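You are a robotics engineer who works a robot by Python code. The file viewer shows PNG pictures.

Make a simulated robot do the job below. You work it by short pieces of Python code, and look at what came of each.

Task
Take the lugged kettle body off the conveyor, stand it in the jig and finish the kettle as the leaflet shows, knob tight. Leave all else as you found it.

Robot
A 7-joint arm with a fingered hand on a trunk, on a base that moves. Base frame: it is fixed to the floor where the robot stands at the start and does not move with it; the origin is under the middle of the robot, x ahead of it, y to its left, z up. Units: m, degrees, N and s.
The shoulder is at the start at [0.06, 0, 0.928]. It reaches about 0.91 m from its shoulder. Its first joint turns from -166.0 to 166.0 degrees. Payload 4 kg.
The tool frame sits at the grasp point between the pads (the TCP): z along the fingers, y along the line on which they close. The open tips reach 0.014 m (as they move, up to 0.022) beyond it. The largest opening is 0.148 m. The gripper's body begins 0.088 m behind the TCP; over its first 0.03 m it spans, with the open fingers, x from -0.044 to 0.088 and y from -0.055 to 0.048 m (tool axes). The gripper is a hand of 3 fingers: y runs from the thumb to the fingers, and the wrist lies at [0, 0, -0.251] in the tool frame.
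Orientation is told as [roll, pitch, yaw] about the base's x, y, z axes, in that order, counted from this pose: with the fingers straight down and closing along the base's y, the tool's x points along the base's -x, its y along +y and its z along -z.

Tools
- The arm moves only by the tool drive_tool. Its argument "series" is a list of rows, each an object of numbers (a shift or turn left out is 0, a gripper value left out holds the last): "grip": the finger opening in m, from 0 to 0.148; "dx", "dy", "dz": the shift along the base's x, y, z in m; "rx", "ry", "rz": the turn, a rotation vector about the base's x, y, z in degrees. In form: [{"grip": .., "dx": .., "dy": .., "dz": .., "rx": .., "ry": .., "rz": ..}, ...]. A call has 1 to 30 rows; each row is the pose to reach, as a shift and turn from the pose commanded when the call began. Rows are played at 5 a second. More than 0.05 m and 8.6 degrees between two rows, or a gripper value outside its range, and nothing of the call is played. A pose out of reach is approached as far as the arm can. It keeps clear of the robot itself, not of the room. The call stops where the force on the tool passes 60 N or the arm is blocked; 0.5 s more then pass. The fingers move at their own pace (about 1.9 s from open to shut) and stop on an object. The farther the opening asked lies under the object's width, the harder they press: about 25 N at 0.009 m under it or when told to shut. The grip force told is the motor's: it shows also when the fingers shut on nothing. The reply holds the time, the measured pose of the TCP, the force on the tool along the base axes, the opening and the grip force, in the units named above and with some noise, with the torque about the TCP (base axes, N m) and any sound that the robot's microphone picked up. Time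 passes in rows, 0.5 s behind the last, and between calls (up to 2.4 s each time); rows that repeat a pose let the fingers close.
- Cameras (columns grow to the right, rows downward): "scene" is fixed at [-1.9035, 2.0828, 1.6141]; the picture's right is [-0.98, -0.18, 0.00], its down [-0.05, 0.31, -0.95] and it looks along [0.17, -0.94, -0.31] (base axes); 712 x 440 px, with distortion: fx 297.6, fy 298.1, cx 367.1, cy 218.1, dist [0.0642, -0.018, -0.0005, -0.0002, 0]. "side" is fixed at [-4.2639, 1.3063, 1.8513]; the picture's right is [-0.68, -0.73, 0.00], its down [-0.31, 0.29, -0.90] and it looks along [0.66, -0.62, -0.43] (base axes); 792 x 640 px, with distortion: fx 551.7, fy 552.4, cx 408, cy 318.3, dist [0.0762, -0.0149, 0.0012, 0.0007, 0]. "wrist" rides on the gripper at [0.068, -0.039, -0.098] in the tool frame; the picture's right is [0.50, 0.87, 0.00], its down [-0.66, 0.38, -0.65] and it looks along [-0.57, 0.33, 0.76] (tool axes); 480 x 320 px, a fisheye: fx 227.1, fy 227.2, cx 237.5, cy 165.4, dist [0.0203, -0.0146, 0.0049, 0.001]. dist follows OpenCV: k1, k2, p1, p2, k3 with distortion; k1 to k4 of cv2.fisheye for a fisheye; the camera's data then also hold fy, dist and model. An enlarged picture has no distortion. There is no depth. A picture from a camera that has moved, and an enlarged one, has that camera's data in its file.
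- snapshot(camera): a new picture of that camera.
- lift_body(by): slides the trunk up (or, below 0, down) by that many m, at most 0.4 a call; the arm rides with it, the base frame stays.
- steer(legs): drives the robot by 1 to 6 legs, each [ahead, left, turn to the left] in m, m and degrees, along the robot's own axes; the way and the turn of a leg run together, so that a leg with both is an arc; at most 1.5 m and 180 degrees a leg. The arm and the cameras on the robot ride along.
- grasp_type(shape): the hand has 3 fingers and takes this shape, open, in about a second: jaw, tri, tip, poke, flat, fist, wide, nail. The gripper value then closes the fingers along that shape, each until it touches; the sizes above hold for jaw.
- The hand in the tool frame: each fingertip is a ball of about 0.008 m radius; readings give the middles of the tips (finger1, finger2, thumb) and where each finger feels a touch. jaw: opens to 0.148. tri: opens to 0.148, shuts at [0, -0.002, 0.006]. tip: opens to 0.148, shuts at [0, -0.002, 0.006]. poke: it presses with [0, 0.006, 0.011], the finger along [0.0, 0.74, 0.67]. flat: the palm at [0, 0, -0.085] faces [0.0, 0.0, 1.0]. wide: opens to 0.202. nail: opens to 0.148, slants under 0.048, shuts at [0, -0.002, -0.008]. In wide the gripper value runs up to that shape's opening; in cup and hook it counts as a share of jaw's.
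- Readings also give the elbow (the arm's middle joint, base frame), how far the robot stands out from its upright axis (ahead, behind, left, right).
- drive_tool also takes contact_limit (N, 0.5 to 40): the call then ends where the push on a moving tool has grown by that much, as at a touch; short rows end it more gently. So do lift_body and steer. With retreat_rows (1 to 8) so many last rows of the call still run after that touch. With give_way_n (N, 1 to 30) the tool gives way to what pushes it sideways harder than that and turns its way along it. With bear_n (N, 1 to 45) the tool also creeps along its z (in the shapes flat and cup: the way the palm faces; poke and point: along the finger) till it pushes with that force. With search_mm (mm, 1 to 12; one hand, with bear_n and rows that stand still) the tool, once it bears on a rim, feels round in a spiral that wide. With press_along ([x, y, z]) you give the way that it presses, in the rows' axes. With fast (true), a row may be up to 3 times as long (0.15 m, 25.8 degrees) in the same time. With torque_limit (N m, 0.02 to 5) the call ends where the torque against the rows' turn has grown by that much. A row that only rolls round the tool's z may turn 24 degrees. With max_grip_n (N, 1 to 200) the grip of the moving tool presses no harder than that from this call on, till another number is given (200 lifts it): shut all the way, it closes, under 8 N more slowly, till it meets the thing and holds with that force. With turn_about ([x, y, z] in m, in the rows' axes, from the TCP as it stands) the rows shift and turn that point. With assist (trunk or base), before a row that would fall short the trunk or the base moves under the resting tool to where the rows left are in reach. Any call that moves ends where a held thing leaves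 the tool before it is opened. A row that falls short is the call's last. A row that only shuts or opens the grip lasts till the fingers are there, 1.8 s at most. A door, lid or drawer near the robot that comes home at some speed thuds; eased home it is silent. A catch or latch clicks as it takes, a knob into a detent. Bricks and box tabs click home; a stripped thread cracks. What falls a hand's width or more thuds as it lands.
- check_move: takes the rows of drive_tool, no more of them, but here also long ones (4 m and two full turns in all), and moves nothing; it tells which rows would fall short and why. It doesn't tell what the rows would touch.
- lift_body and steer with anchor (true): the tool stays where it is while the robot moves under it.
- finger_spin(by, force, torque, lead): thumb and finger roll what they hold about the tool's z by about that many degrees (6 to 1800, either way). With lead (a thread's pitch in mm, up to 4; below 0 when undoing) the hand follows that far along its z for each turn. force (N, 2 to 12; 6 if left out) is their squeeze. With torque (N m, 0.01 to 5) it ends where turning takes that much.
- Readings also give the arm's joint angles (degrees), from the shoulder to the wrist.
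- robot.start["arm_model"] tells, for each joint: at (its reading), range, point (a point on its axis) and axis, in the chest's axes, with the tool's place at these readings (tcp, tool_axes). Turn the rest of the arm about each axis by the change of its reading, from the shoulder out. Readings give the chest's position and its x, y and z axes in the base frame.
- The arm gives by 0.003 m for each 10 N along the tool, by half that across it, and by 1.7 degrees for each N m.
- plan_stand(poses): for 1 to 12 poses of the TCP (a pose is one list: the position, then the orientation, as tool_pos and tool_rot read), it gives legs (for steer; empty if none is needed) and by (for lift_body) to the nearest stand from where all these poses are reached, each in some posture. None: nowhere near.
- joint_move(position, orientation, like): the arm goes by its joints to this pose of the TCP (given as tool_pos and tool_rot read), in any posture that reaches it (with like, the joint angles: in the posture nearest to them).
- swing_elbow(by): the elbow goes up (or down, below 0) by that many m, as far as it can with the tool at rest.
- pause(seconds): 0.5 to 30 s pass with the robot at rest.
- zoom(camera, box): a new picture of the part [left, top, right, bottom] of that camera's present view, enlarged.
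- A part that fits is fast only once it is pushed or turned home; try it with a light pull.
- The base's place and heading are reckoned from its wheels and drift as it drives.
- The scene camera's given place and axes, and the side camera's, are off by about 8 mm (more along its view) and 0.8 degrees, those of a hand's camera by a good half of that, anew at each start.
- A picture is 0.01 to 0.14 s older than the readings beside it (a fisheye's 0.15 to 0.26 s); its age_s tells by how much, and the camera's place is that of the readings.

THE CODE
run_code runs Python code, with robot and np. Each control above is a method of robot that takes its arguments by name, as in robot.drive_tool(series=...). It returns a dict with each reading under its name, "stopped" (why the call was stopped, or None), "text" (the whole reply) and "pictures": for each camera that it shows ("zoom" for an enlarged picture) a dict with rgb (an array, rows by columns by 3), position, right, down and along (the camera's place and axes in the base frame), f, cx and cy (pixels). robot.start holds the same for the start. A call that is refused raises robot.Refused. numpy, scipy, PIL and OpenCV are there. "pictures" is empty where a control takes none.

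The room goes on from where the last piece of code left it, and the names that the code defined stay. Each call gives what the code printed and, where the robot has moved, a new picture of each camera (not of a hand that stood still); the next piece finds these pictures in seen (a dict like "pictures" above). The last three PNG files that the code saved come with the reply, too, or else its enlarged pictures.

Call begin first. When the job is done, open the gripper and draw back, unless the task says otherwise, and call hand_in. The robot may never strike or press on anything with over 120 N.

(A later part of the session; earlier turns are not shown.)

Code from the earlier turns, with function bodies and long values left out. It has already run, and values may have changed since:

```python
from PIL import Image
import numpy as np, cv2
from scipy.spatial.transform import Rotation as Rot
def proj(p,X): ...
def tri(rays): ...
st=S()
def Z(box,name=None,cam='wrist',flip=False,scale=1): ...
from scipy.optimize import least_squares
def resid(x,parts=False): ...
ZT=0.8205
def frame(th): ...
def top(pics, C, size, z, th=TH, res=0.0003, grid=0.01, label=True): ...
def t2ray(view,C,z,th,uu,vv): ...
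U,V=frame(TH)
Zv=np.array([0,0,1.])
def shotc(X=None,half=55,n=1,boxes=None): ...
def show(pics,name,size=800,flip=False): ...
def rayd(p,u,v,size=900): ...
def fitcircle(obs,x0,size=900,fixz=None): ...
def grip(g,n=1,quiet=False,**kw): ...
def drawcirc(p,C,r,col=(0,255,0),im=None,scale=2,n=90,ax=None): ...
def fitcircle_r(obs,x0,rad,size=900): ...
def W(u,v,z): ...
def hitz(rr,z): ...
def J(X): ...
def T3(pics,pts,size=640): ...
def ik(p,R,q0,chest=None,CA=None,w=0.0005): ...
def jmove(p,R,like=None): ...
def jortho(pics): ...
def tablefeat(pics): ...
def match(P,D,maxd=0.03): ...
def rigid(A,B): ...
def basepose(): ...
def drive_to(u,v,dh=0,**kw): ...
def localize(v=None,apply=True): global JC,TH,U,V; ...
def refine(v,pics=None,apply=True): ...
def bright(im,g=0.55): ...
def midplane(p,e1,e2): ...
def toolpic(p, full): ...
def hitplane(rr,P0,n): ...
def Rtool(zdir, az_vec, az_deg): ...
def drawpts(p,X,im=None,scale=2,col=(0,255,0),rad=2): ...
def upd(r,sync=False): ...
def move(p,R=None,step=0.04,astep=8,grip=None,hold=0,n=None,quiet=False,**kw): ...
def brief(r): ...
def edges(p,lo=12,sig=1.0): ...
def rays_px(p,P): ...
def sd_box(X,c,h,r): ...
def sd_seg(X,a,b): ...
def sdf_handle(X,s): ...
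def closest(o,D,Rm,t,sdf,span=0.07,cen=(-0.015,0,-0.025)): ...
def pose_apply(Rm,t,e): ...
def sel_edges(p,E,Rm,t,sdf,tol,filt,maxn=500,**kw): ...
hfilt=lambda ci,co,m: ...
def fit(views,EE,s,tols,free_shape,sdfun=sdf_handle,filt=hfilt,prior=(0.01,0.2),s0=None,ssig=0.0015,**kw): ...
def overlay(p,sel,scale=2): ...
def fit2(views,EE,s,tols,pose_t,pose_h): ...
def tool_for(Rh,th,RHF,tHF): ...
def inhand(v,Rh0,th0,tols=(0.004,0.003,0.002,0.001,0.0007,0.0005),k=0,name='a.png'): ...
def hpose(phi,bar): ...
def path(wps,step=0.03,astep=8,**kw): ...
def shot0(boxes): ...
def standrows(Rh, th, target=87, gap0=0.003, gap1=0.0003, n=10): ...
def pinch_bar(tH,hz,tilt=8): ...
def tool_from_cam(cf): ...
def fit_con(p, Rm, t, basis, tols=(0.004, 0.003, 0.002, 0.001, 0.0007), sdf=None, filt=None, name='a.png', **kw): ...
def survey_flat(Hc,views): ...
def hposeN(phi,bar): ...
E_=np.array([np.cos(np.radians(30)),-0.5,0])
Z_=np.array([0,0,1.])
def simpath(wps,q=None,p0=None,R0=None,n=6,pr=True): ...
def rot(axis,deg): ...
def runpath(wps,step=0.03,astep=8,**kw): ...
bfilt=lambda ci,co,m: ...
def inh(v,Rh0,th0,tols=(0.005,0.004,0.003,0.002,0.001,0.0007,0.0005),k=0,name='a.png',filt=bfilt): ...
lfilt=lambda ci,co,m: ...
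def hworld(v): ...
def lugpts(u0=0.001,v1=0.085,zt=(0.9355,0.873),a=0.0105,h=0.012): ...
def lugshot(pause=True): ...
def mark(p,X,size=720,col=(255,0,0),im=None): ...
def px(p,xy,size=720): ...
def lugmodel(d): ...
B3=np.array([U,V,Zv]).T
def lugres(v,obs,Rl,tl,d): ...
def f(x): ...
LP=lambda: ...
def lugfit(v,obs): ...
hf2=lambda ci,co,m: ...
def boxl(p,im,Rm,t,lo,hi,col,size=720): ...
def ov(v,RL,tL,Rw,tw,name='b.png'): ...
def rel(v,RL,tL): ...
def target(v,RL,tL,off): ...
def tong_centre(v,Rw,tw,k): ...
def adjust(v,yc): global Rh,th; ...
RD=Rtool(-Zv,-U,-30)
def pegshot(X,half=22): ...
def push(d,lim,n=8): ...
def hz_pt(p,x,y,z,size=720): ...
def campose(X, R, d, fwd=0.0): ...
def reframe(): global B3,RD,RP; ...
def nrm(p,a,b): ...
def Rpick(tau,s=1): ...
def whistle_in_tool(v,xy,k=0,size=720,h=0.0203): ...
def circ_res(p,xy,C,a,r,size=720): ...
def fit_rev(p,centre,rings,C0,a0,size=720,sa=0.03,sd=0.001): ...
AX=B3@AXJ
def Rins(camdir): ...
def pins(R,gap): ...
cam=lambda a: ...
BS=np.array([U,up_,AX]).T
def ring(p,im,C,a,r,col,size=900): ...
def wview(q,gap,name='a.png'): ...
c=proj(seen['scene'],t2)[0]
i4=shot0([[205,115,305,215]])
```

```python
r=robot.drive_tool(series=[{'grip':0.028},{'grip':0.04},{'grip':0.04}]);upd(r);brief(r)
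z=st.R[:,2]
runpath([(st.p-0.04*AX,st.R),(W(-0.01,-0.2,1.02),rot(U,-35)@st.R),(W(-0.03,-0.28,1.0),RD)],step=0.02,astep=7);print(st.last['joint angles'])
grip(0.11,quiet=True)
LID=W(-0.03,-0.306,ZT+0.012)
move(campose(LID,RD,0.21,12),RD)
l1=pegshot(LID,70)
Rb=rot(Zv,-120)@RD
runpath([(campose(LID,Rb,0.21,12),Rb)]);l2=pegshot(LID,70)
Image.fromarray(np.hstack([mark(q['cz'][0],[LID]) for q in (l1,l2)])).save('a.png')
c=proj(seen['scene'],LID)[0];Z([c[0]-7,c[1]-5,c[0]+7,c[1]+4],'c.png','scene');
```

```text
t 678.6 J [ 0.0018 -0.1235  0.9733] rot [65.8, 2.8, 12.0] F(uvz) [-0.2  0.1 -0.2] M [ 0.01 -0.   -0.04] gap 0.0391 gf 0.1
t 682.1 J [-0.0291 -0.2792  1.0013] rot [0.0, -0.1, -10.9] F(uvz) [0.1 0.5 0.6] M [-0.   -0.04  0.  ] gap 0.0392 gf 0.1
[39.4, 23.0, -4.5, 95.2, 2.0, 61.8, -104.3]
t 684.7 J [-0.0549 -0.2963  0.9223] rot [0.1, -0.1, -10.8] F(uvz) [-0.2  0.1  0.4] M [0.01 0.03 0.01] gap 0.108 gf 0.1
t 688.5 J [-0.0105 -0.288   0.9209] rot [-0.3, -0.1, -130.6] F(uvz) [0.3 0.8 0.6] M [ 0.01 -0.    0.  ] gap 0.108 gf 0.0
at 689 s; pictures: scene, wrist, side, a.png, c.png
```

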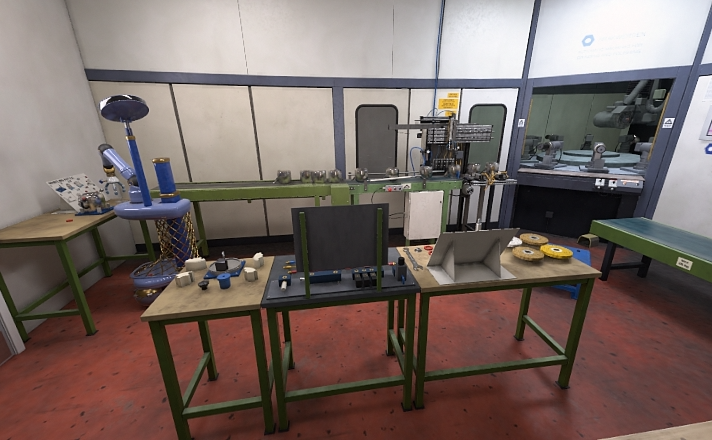

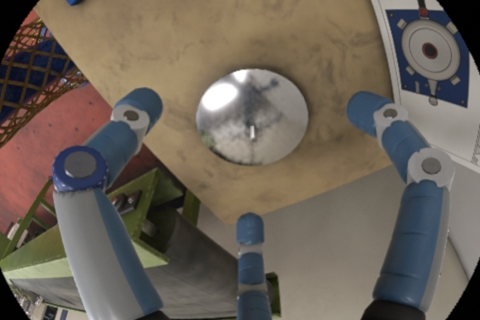

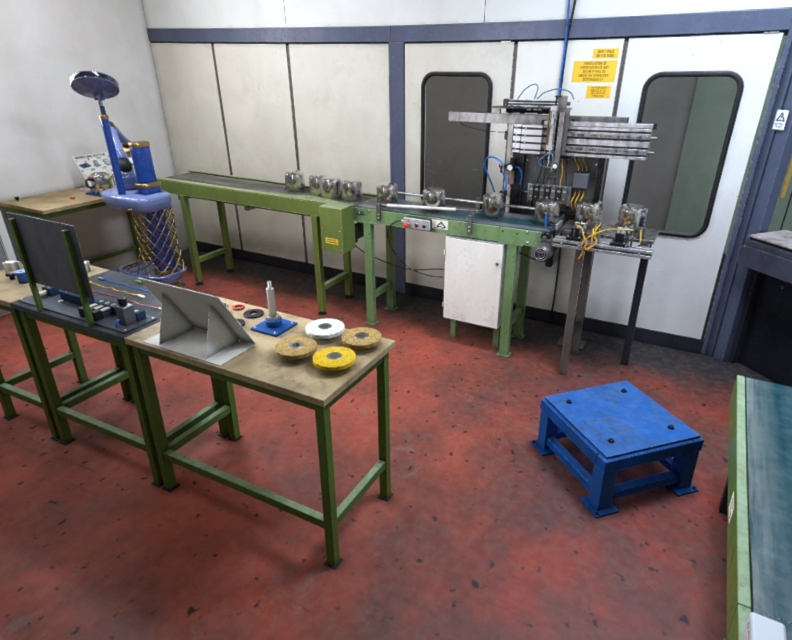

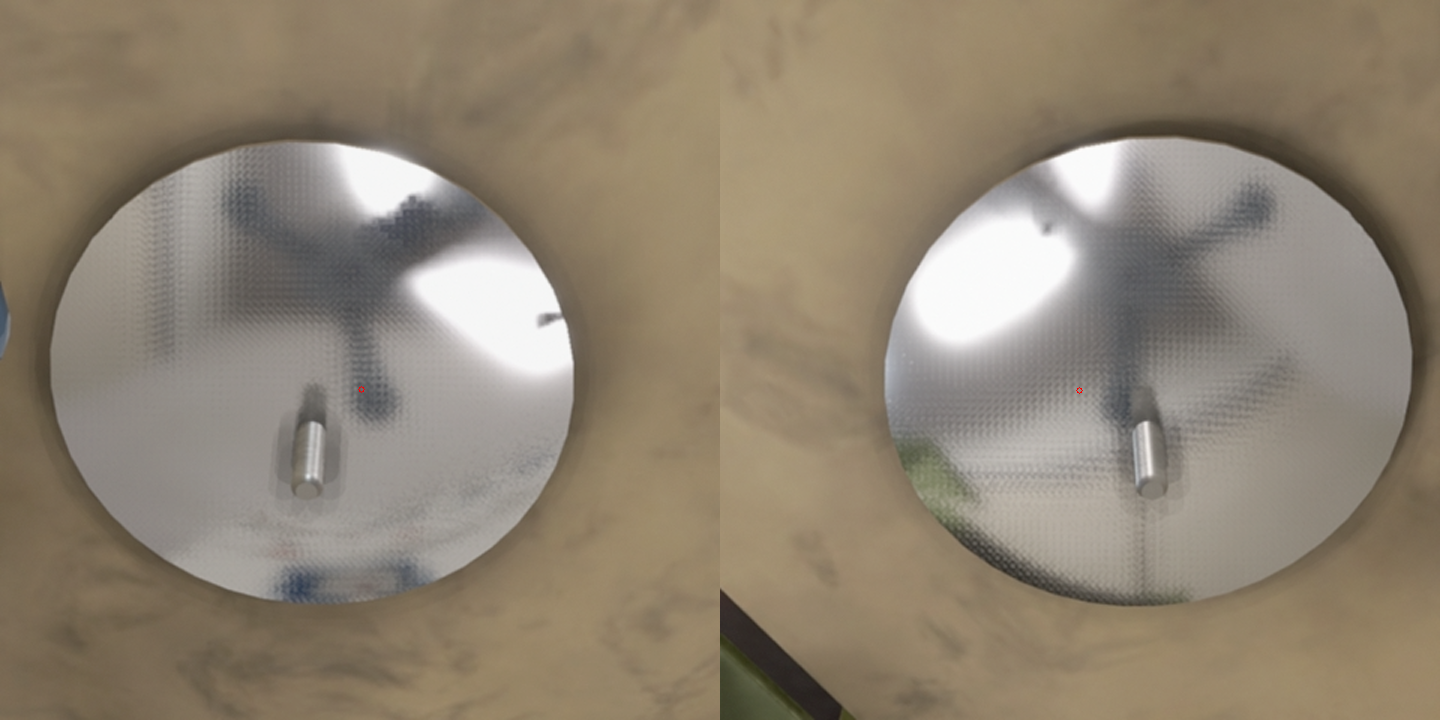

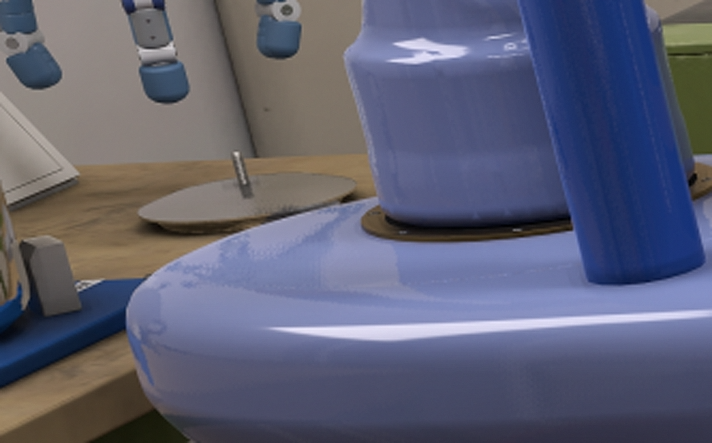

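```python
stop_,e_=tri([rayd(l1['cz'][0],307,489,720),rayd(l2['cz'][0],433,488,720)]);print('stud top',J(stop_),e_)
sb_,e_=tri([rayd(l1['cz'][0],311,431,720),rayd(l2['cz'][0],426,430,720)]);print('stud base',J(sb_),e_)
P1=[(51,372),(574,372),(305,139),(320,603),(120,208),(500,215),(115,522),(505,528)];P2=[(165,380),(692,365),(435,136),(420,605)]
def f(x): return [circ_res(l['cz'][0],q,np.array([x[0],x[1],x[2]]),Zv,x[3]) for l,P in ((l1,P1[:4]),(l2,P2)) for q in P]
s=least_squares(f,np.r_[sb_[:2],ZT+0.008,0.052],x_scale=0.001);print('rim',J(s.x[:3]),s.x[3],np.std(s.fun))
print('stud dia',np.linalg.norm(hz_pt(l1['cz'][0],291,485,stop_[2])-hz_pt(l1['cz'][0],323,485,stop_[2])))
LRIM=s.x.copy()
```

```text
stud top [-0.0218 -0.3171  0.8568] [0.0013, 0.0013]
stud base [-0.0221 -0.3171  0.8368] [0.0011, 0.0011]
rim [-0.0222 -0.3173  0.8284] 0.053312848749073494 0.0010625677595905816
stud dia 0.00592757524019042
at 689 s; pictures: none, as the robot has not moved
```

```python
STUD=stop_.copy()
KR=W(0.001,0.0,0.983)
runpath([(W(-0.02,-0.27,1.07),st.R),(campose(KR,st.R,0.19,14),st.R)],step=0.03)
k1=pegshot(KR,75)
Rb=rot(Zv,100)@st.R
runpath([(campose(KR,Rb,0.19,14),Rb)]);k2=pegshot(KR,75)
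ims=[]
for q in (k1,k2):
    im=cv2.resize(bright(q['cz'][0]['rgb'],0.8),(720,720),interpolation=cv2.INTER_CUBIC);ims.append(im)
Image.fromarray(np.hstack(ims)).save('a.png')
```

```text
t 692.6 J [0.0121 0.0011 1.0587] rot [-0.1, 0.0, -131.1] F(uvz) [ 0.7 -0.   0.1] M [-0.03  0.02  0.01] gap 0.108 gf 0.0
t 696.2 J [-0.0027  0.0128  1.0576] rot [0.2, 0.0, -31.0] F(uvz) [ 0.4 -0.4 -0.5] M [-0.03  0.   -0.01] gap 0.108 gf 0.1
at 697 s; pictures: scene, wrist, side, a.png
```

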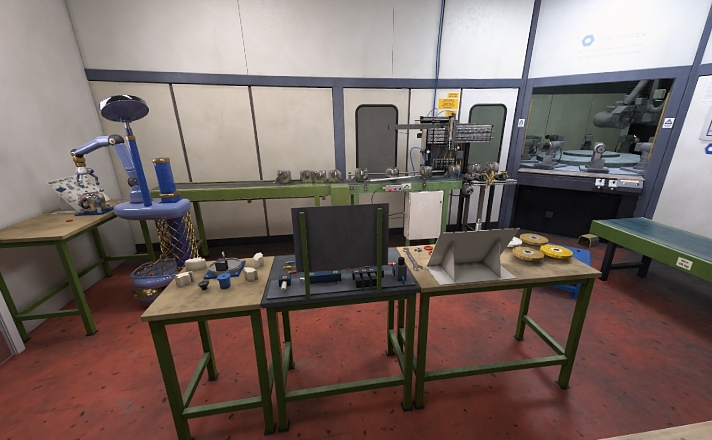

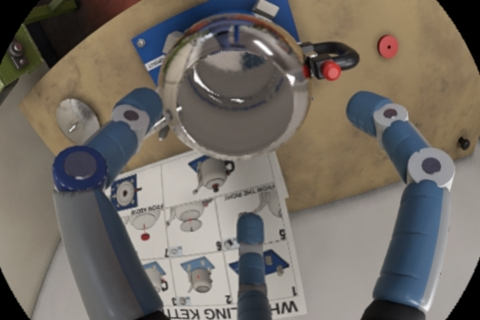

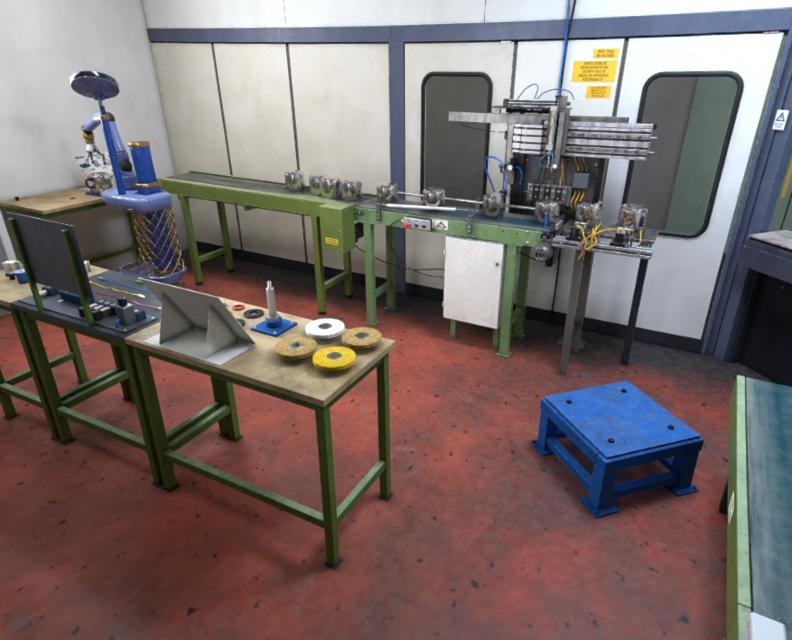

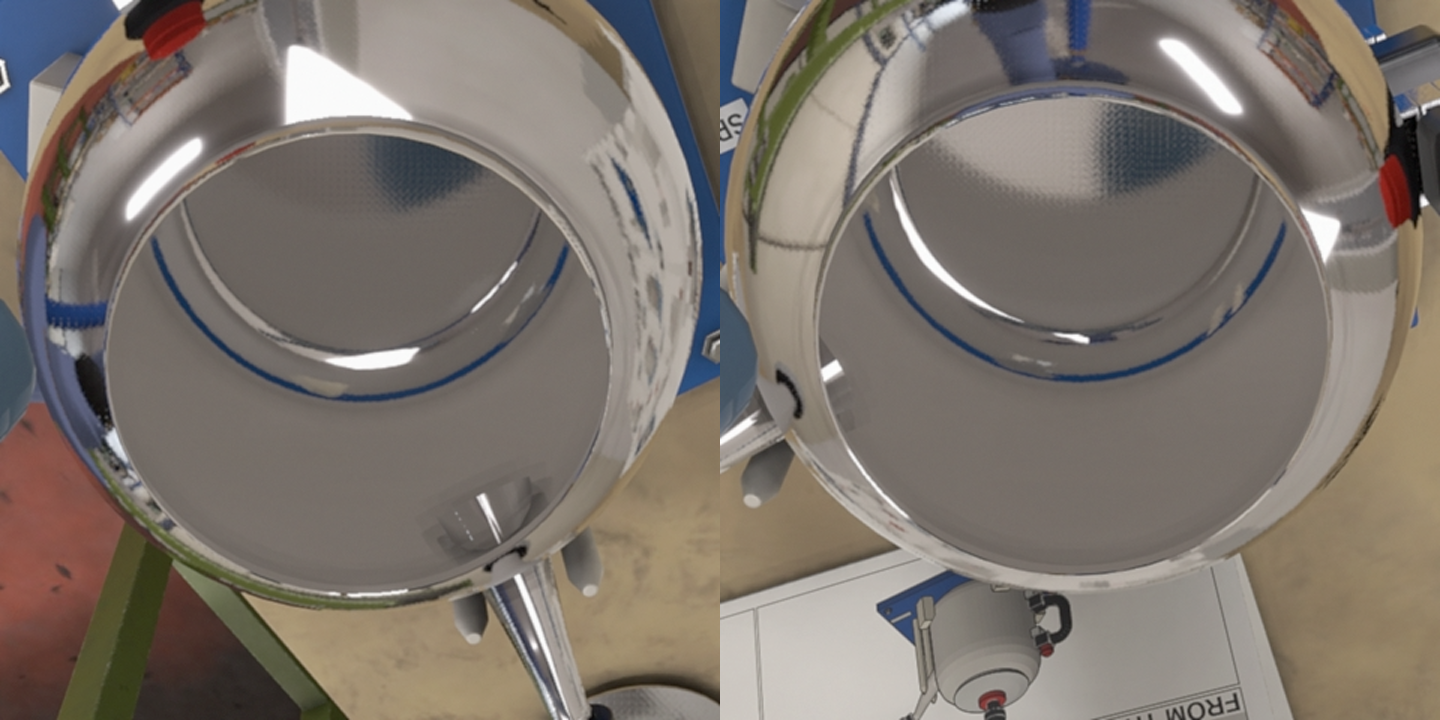

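```python
P1=[(107,360),(610,350),(355,134),(355,592),(180,205),(540,205)];P2=[(98,320),(609,340),(360,98),(355,572),(170,168),(540,175)]
def f(x): return [circ_res(l['cz'][0],q,np.array([x[0],x[1],x[2]]),Zv,x[3]) for l,P in ((k1,P1),(k2,P2)) for q in P]
s=least_squares(f,np.r_[KR,0.05],x_scale=0.001);print('rim',J(s.x[:3]),s.x[3],np.std(s.fun));KR=s.x[:3].copy();KRr=s.x[3]
grip(0.03,quiet=True)
RL_=st.R.copy();RL_=Rtool(-Zv,st.R@E_,-30)
ps=STUD.copy();ps[2]=0.8403
runpath([(W(-0.02,-0.3,1.06),RL_),(ps+0.035*Zv,RL_)],step=0.03)
v=shotc(boxes=[[215,110,295,190]])
Image.fromarray(mark(v['cz'][0],[STUD])).save('a.png')
```

```text
rim [-0.0013 -0.0017  0.979 ] 0.04927572423003429 0.0007917805185229481
t 702.9 J [-0.022  -0.3163  0.8738] rot [0.0, 0.0, -30.9] F(uvz) [-0.1  0.7  0.8] M [-0.03  0.02  0.02] gap 0.0308 gf 0.1
at 703 s; pictures: scene, wrist, side, a.png
```

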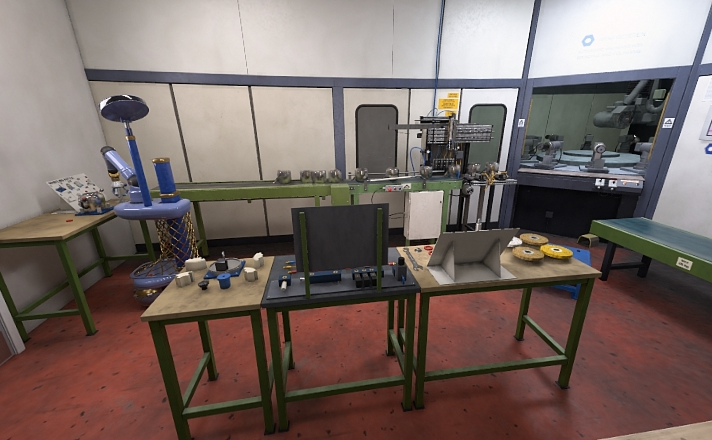

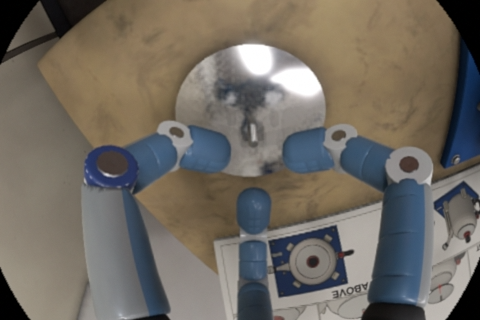

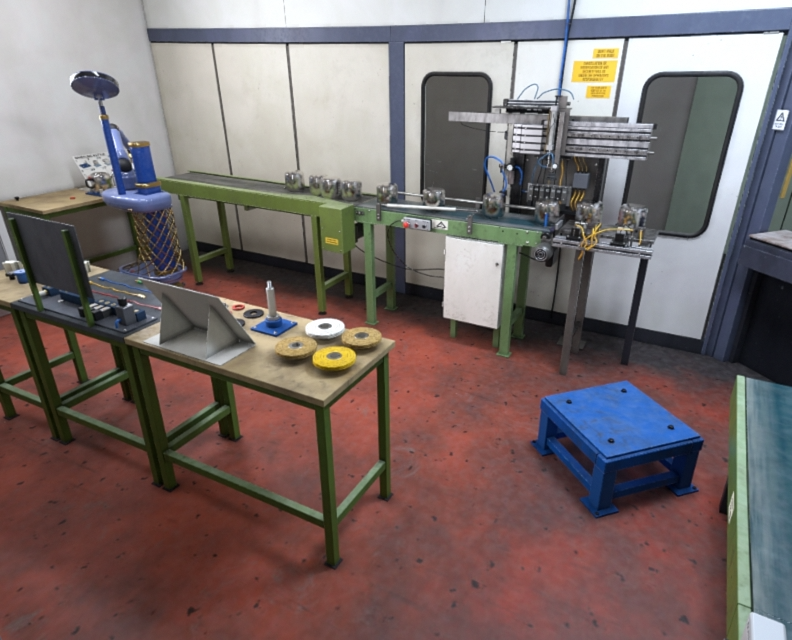

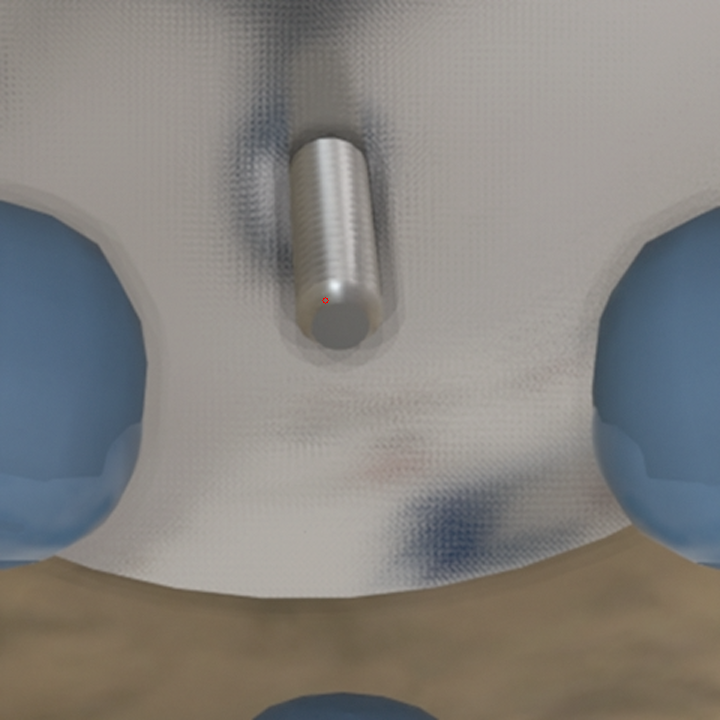

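```python
S2=hz_pt(v['cz'][0],340,324,STUD[2]);print(J(S2))
pt,Rt=tool_from_cam(v['cf']);d=S2-pt;d[2]=0;print(d@B3)
ps=st.p+0.7*d+0.3*np.r_[(STUD-st.p)[:2],0];ps[2]=0.8403
move(ps,RL_,step=0.008,contact_limit=3)
v=shotc(boxes=[[215,130,295,210]])
pt,Rt=tool_from_cam(v['cf']);c=pt+Rt@np.mean(st.last['fingertips'],axis=0);c[2]=STUD[2]
Image.fromarray(mark(v['cz'][0],[c])).save('a.png')
r=grip(0.0,n=3,max_grip_n=5)
r=upd(robot.pause(seconds=1.0));brief(r);print(r['fingertips'])
r=grip(0.0,n=3,max_grip_n=12)
r=upd(robot.pause(seconds=1.0));brief(r);print(r['fingertips'])
v=shot0([[215,130,295,210]]);Image.fromarray(mark(v['cz'][0],[c])).save('b.png')
```

```text
[-0.0195 -0.3167  0.8568]
[0.0015 0.0004 0.    ]
t 705.3 J [-0.0206 -0.315   0.8398] rot [0.0, 0.0, -30.9] F(uvz) [ 0.8  0.1 -1.5] M [-0.01  0.    0.01] gap 0.0308 gf 0.1
t 707.7 J [-0.0209 -0.3149  0.8397] rot [0.0, -0.1, -30.9] F(uvz) [-0.1 -0.   0.1] M [-0.01  0.03  0.02] gap 0.0013 gf 4.9 ('touch', [[0.0029, 0.0009, -0.0078], [-0.0022, 0.0017, -0.0078], [-0.0003, -0.0031, -0.0077]])
[[0.0066, 0.0038, -0.0086], [-0.008, 0.0036, -0.0082], [0.0, -0.0087, -0.0076]] [('touch', [[0.0029, 0.0009, -0.0078], [-0.0022, 0.0017, -0.0078], [-0.0003, -0.0031, -0.0077]])]
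t 708.7 J [-0.0209 -0.3149  0.8398] rot [0.0, -0.1, -30.9] F(uvz) [-0.2 -0.1 -0.2] M [-0.03  0.04  0.  ] gap 0.0014 gf 5.1 ('touch', [[0.0022, 0.0015, -0.0079], [-0.0019, 0.0015, -0.0074], [-0.0006, -0.0033, -0.0081]])
[[0.0066, 0.0038, -0.0086], [-0.008, 0.0036, -0.0082], [0.0, -0.0087, -0.0076]]
t 709.5 J [-0.0209 -0.3149  0.8398] rot [0.0, -0.1, -30.9] F(uvz) [0.1 0.  0.2] M [ 0.01 -0.    0.03] gap 0.0016 gf 11.5 ('touch', [[0.0015, 0.0007, -0.0073], [-0.0017, 0.0012, -0.007], [-0.0001, -0.0035, -0.0084]])
[[0.0055, 0.0037, -0.0087], [-0.0068, 0.0042, -0.0089], [0.0004, -0.0074, -0.0088]] [('touch', [[0.0015, 0.0007, -0.0073], [-0.0017, 0.0012, -0.007], [-0.0001, -0.0035, -0.0084]])]
t 710.5 J [-0.0209 -0.3149  0.8398] rot [0.0, -0.1, -30.9] F(uvz) [ 0.2  0.1 -0.2] M [-0.   -0.04  0.  ] gap 0.0015 gf 12.4 ('touch', [[0.0025, 0.0011, -0.0068], [-0.0018, 0.0021, -0.0072], [-0.0005, -0.0036, -0.0081]])
[[0.0055, 0.0037, -0.0087], [-0.0068, 0.0042, -0.0089], [0.0003, -0.0094, -0.0084]]
at 711 s; pictures: scene, wrist, side, a.png, b.png
```

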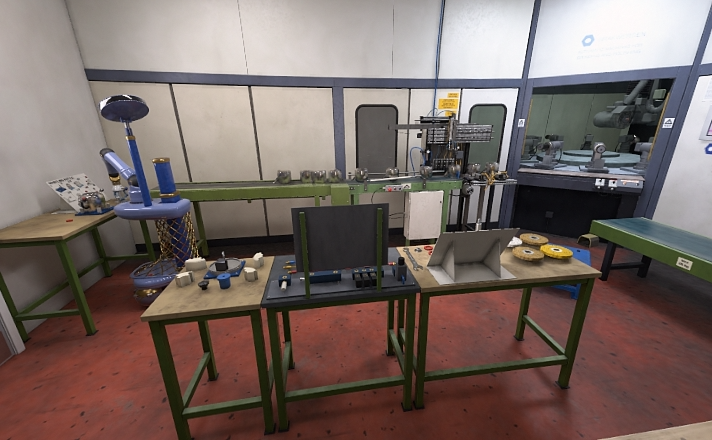

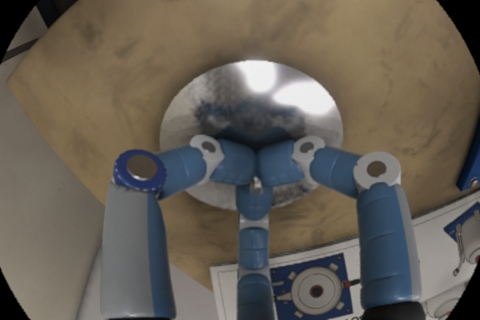

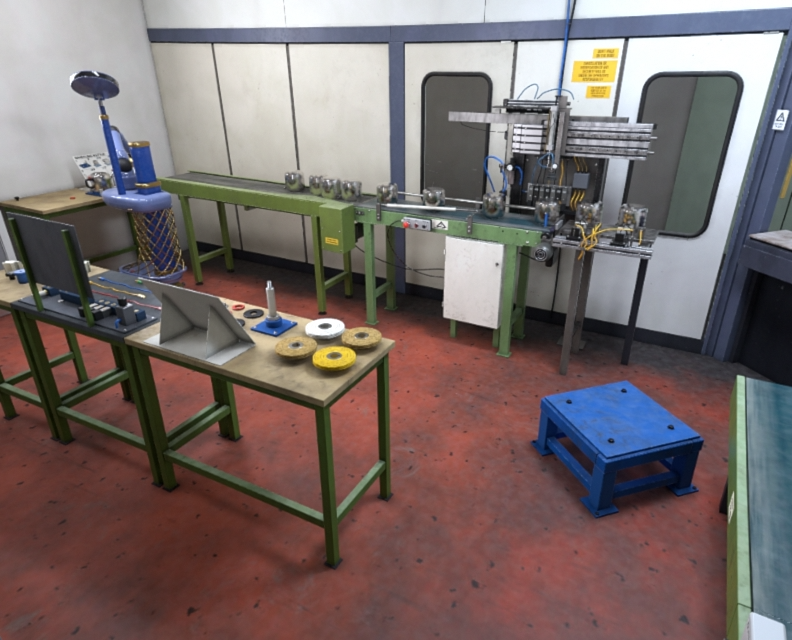

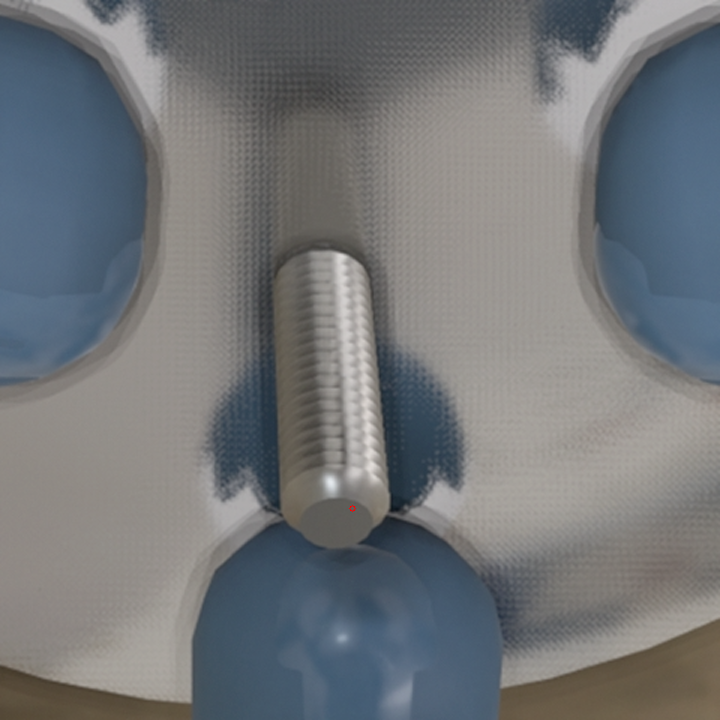

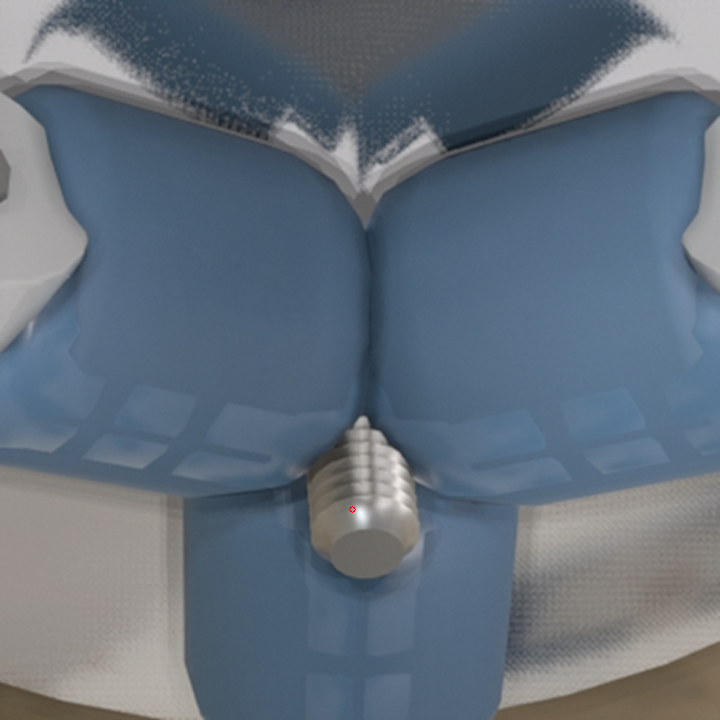

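```python
move(st.p+0.015*Zv,st.R,step=0.005)
va=shotc(boxes=[[140,30,370,260]]);brief(st.last)
upd(robot.pause(seconds=2.5))
v=shotc(boxes=[[140,30,370,260]]);brief(st.last)
Image.fromarray(np.hstack([mark(q['cz'][0],[STUD]) for q in (va,v)])).save('a.png')
c=proj(seen['scene'],LID+0.02*Zv)[0];Z([c[0]-7,c[1]-5,c[0]+7,c[1]+4],'c.png','scene');
```

```text
t 711.8 J [-0.0198 -0.316   0.855 ] rot [0.0, 0.0, -30.9] F(uvz) [-0.4 -0.4 -0.2] M [ 0.   -0.02 -0.01] gap 0.0015 gf 11.9 ('touch', [[0.0021, 0.0013, -0.0062], [-0.0018, 0.002, -0.0073], [0.0006, -0.0026, -0.0084]])
t 712.3 J [-0.0197 -0.3157  0.8554] rot [0.0, -0.1, -30.9] F(uvz) [ 0.1 -0.  -0.7] M [-0.02 -0.03  0.  ] gap 0.0015 gf 11.9 ('touch', [[0.0019, 0.0018, -0.0066], [-0.0012, 0.0023, -0.007], [0.0006, -0.0032, -0.0082]])
t 715.3 J [-0.0197 -0.3157  0.8554] rot [0.0, -0.1, -30.9] F(uvz) [-0.1 -0.2 -0.7] M [ 0.01  0.01 -0.02] gap 0.0015 gf 12.3 ('touch', [[0.0025, 0.0009, -0.0077], [-0.0025, 0.0024, -0.0068], [0.0, -0.0027, -0.0082]])
at 715 s; pictures: scene, wrist, side, a.png, c.png
```

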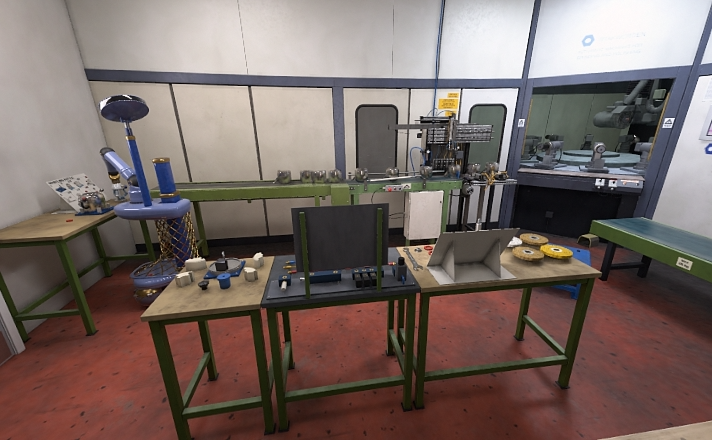

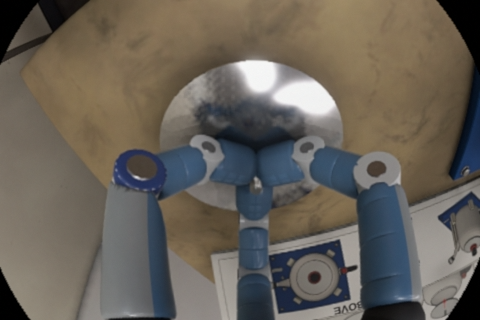

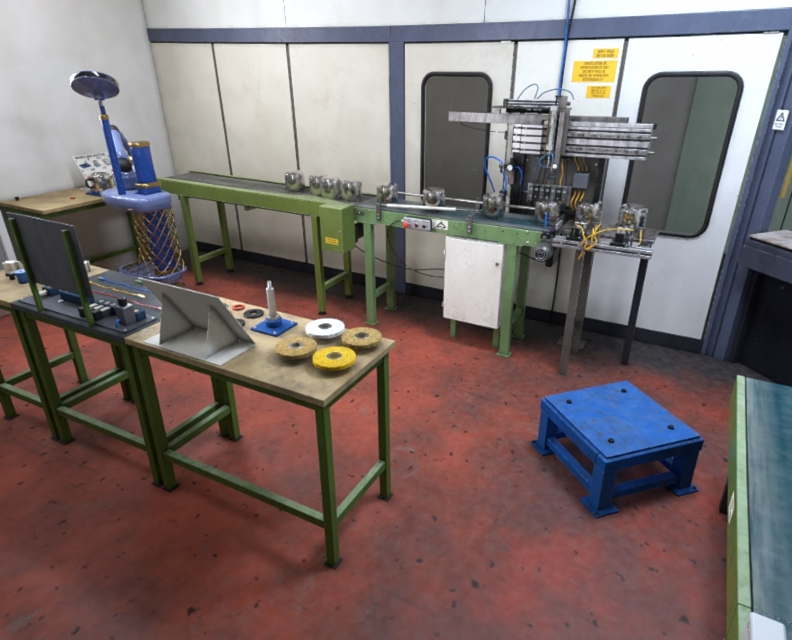

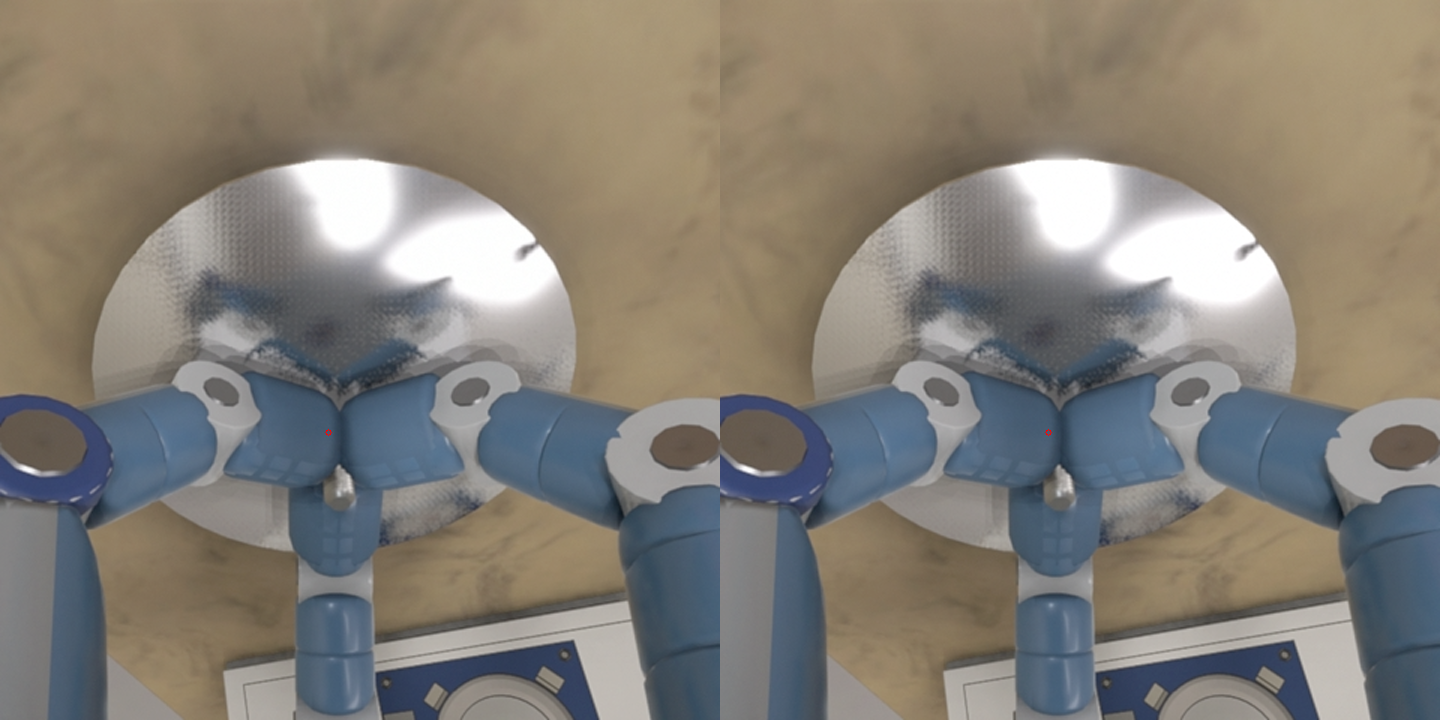

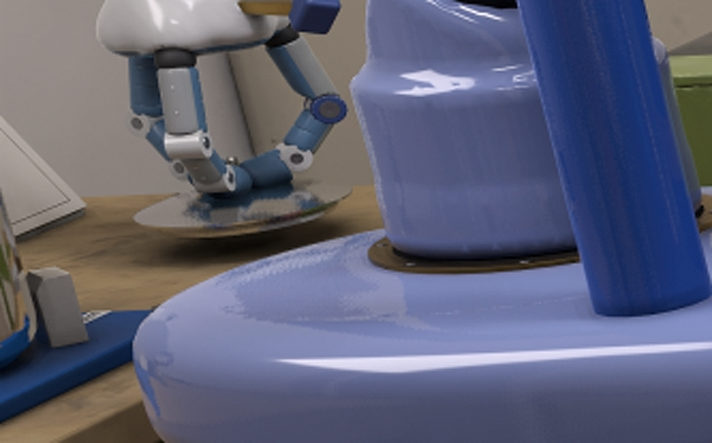

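```python
pT=toolpic(v['z'][0],v['full'])
LC,La=fit_rev(pT,[(0,(340,500))],[(0.0284,0.0533,[(93,365),(120,275),(200,196),(335,158),(470,183),(550,255),(576,345),(250,545),(400,549)])],np.array([0,0,-0.017]),Z_.copy(),sd=0.001)
skT=LC+0.0363*La;print('skirt bottom in tool',skT)
Rl=Rot.from_rotvec(np.cross(RL_@La,-Zv)).as_matrix()@RL_
KRz=0.981
def plid(h): return np.r_[KR[:2],KRz+h]-Rl@skT
runpath([(W(-0.02,-0.315,1.05),Rl),(plid(0.05),Rl),(plid(0.022),Rl)],step=0.025)
v=shotc(boxes=[[140,20,370,250]]);brief(st.last)
im=cv2.resize(bright(v['cz'][0]['rgb'],0.8),(900,900),interpolation=cv2.INTER_CUBIC)
ring(v['cz'][0],im,KR,Zv,KRr,(0,255,0));Image.fromarray(im).save('a.png')
c=proj(seen['scene'],KR)[0];Z([c[0]-9,c[1]-6,c[0]+9,c[1]+6],'c.png','scene');
c2=proj(seen['side'],KR)[0];Z([c2[0]-14,c2[1]-12,c2[0]+14,c2[1]+12],'b.png','side');
```

```text
C [ 0.0003  0.0001 -0.0195] a [-0.0148  0.0155  0.9998] dang 1.23 rms 2.03
skirt bottom in tool [-0.0002  0.0007  0.0168]
t 720.2 J [-0.0004 -0.0005  1.0184] rot [-1.1, 0.7, -30.9] F(uvz) [-0.1  0.6 -0.5] M [-0.    0.02  0.  ] gap 0.0015 gf 11.5 ('touch', [[0.0026, 0.0014, -0.0081], [-0.0029, 0.0017, -0.0075], [0.0006, -0.0022, -0.0083]])
t 720.7 J [-0.0004 -0.0005  1.0188] rot [-1.0, 0.6, -30.9] F(uvz) [ 0.1  0.4 -0.6] M [-0.01  0.01 -0.01] gap 0.0015 gf 11.9 ('touch', [[0.002, 0.0006, -0.0079], [-0.003, 0.0019, -0.0088], [-0.0001, -0.002, -0.0087]])
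at 721 s; pictures: scene, wrist, side, a.png, c.png, b.png
```

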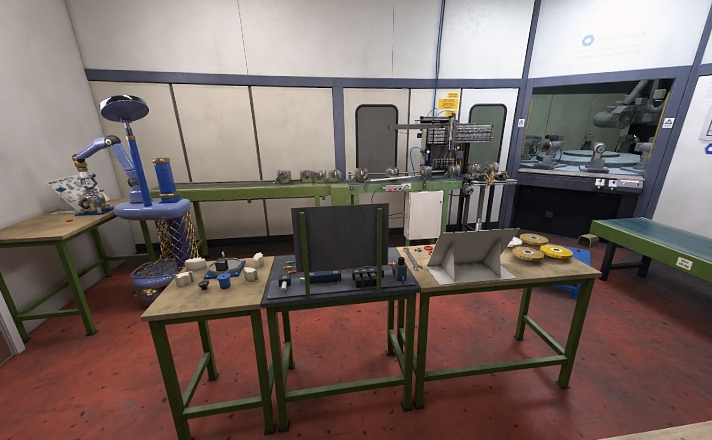

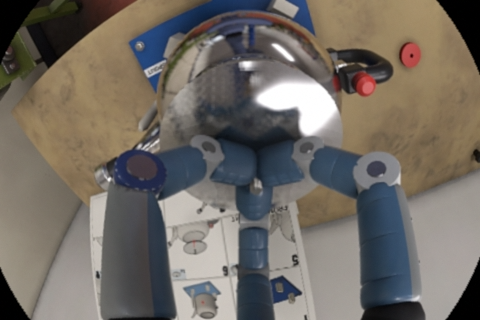

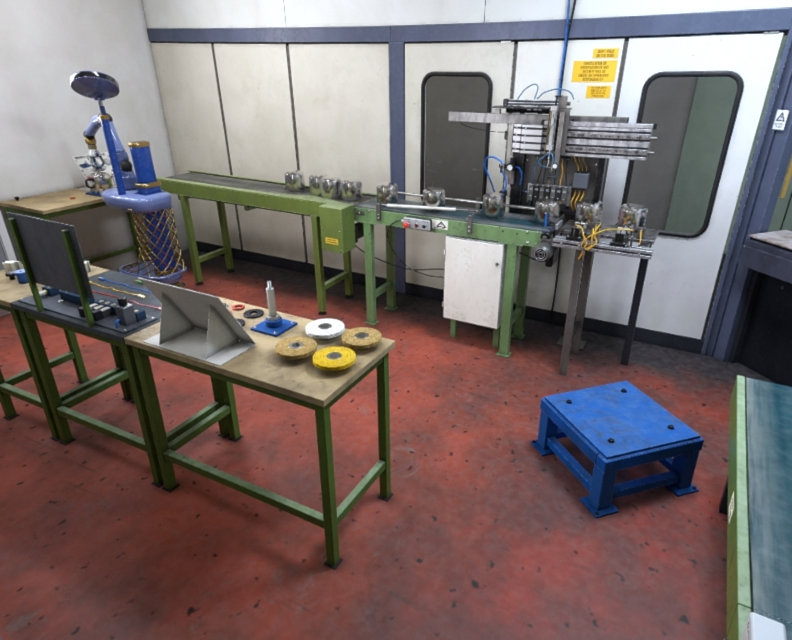

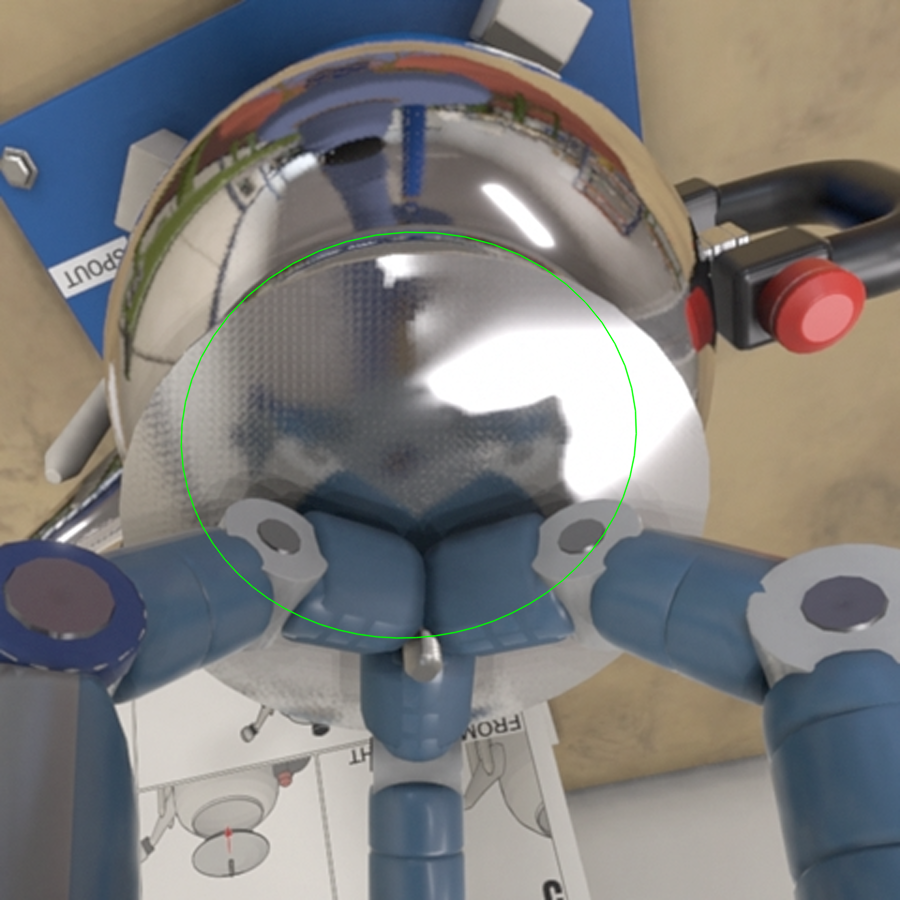

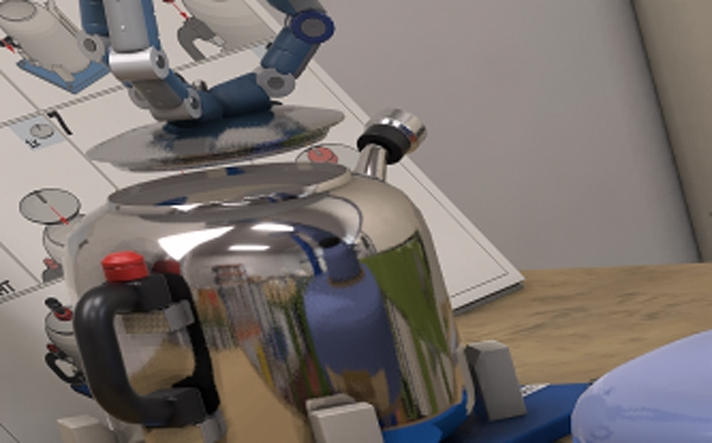

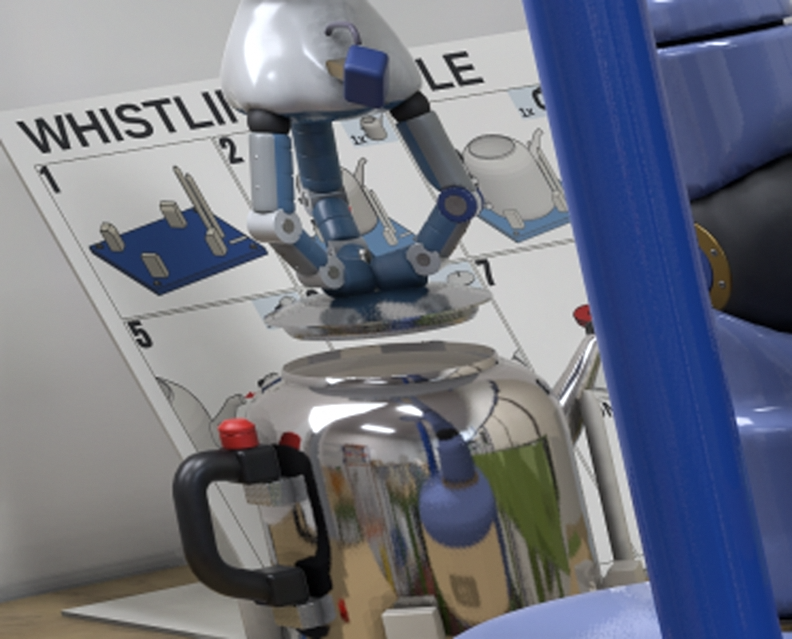

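```python
move(st.p-0.014*Zv+0.001*U,st.R,step=0.005,contact_limit=2)
v=shotc(boxes=[[140,20,370,250]]);brief(st.last)
c=proj(seen['scene'],KR)[0];sa=Z([c[0]-6,c[1]-4,c[0]+3,c[1]+1.5],None,'scene')
c2=proj(seen['side'],KR)[0];sb=Z([c2[0]-7,c2[1]-5,c2[0]+7,c2[1]+6],None,'side')
def crop(p,box,s): 
    im=Image.fromarray(p['rgb']).crop(box);return im.resize((im.width*s,im.height*s),Image.LANCZOS)
crop(sa,(150,120,560,290),3).save('a.png');crop(sb,(220,260,560,430),4).save('b.png');print(sa['rgb'].shape,sb['rgb'].shape,sa['f'],sb['f'])
Image.fromarray(sa['rgb']).save('c.png')
```

```text
t 721.8 J [-0.0001 -0.0012  1.0038] rot [-1.2, 0.6, -31.0] F(uvz) [ 0.2  0.  -0.4] M [-0.   -0.01  0.  ] gap 0.0016 gf 11.8 ('touch', [[0.0017, 0.0009, -0.0083], [-0.0032, 0.0021, -0.0078], [0.0, -0.0027, -0.0082]])
t 722.3 J [-0.0002 -0.0009  1.0039] rot [-1.0, 0.6, -31.0] F(uvz) [-0.2  0.1 -0.5] M [-0.02  0.01  0.01] gap 0.0016 gf 11.9 ('touch', [[0.0017, 0.0009, -0.0086], [-0.0032, 0.0009, -0.0079], [-0.0001, -0.0033, -0.008]])
(443, 712, 3) (639, 792, 3) 4849.6 8812.4
at 722 s; pictures: scene, wrist, side, a.png, b.png, c.png
```

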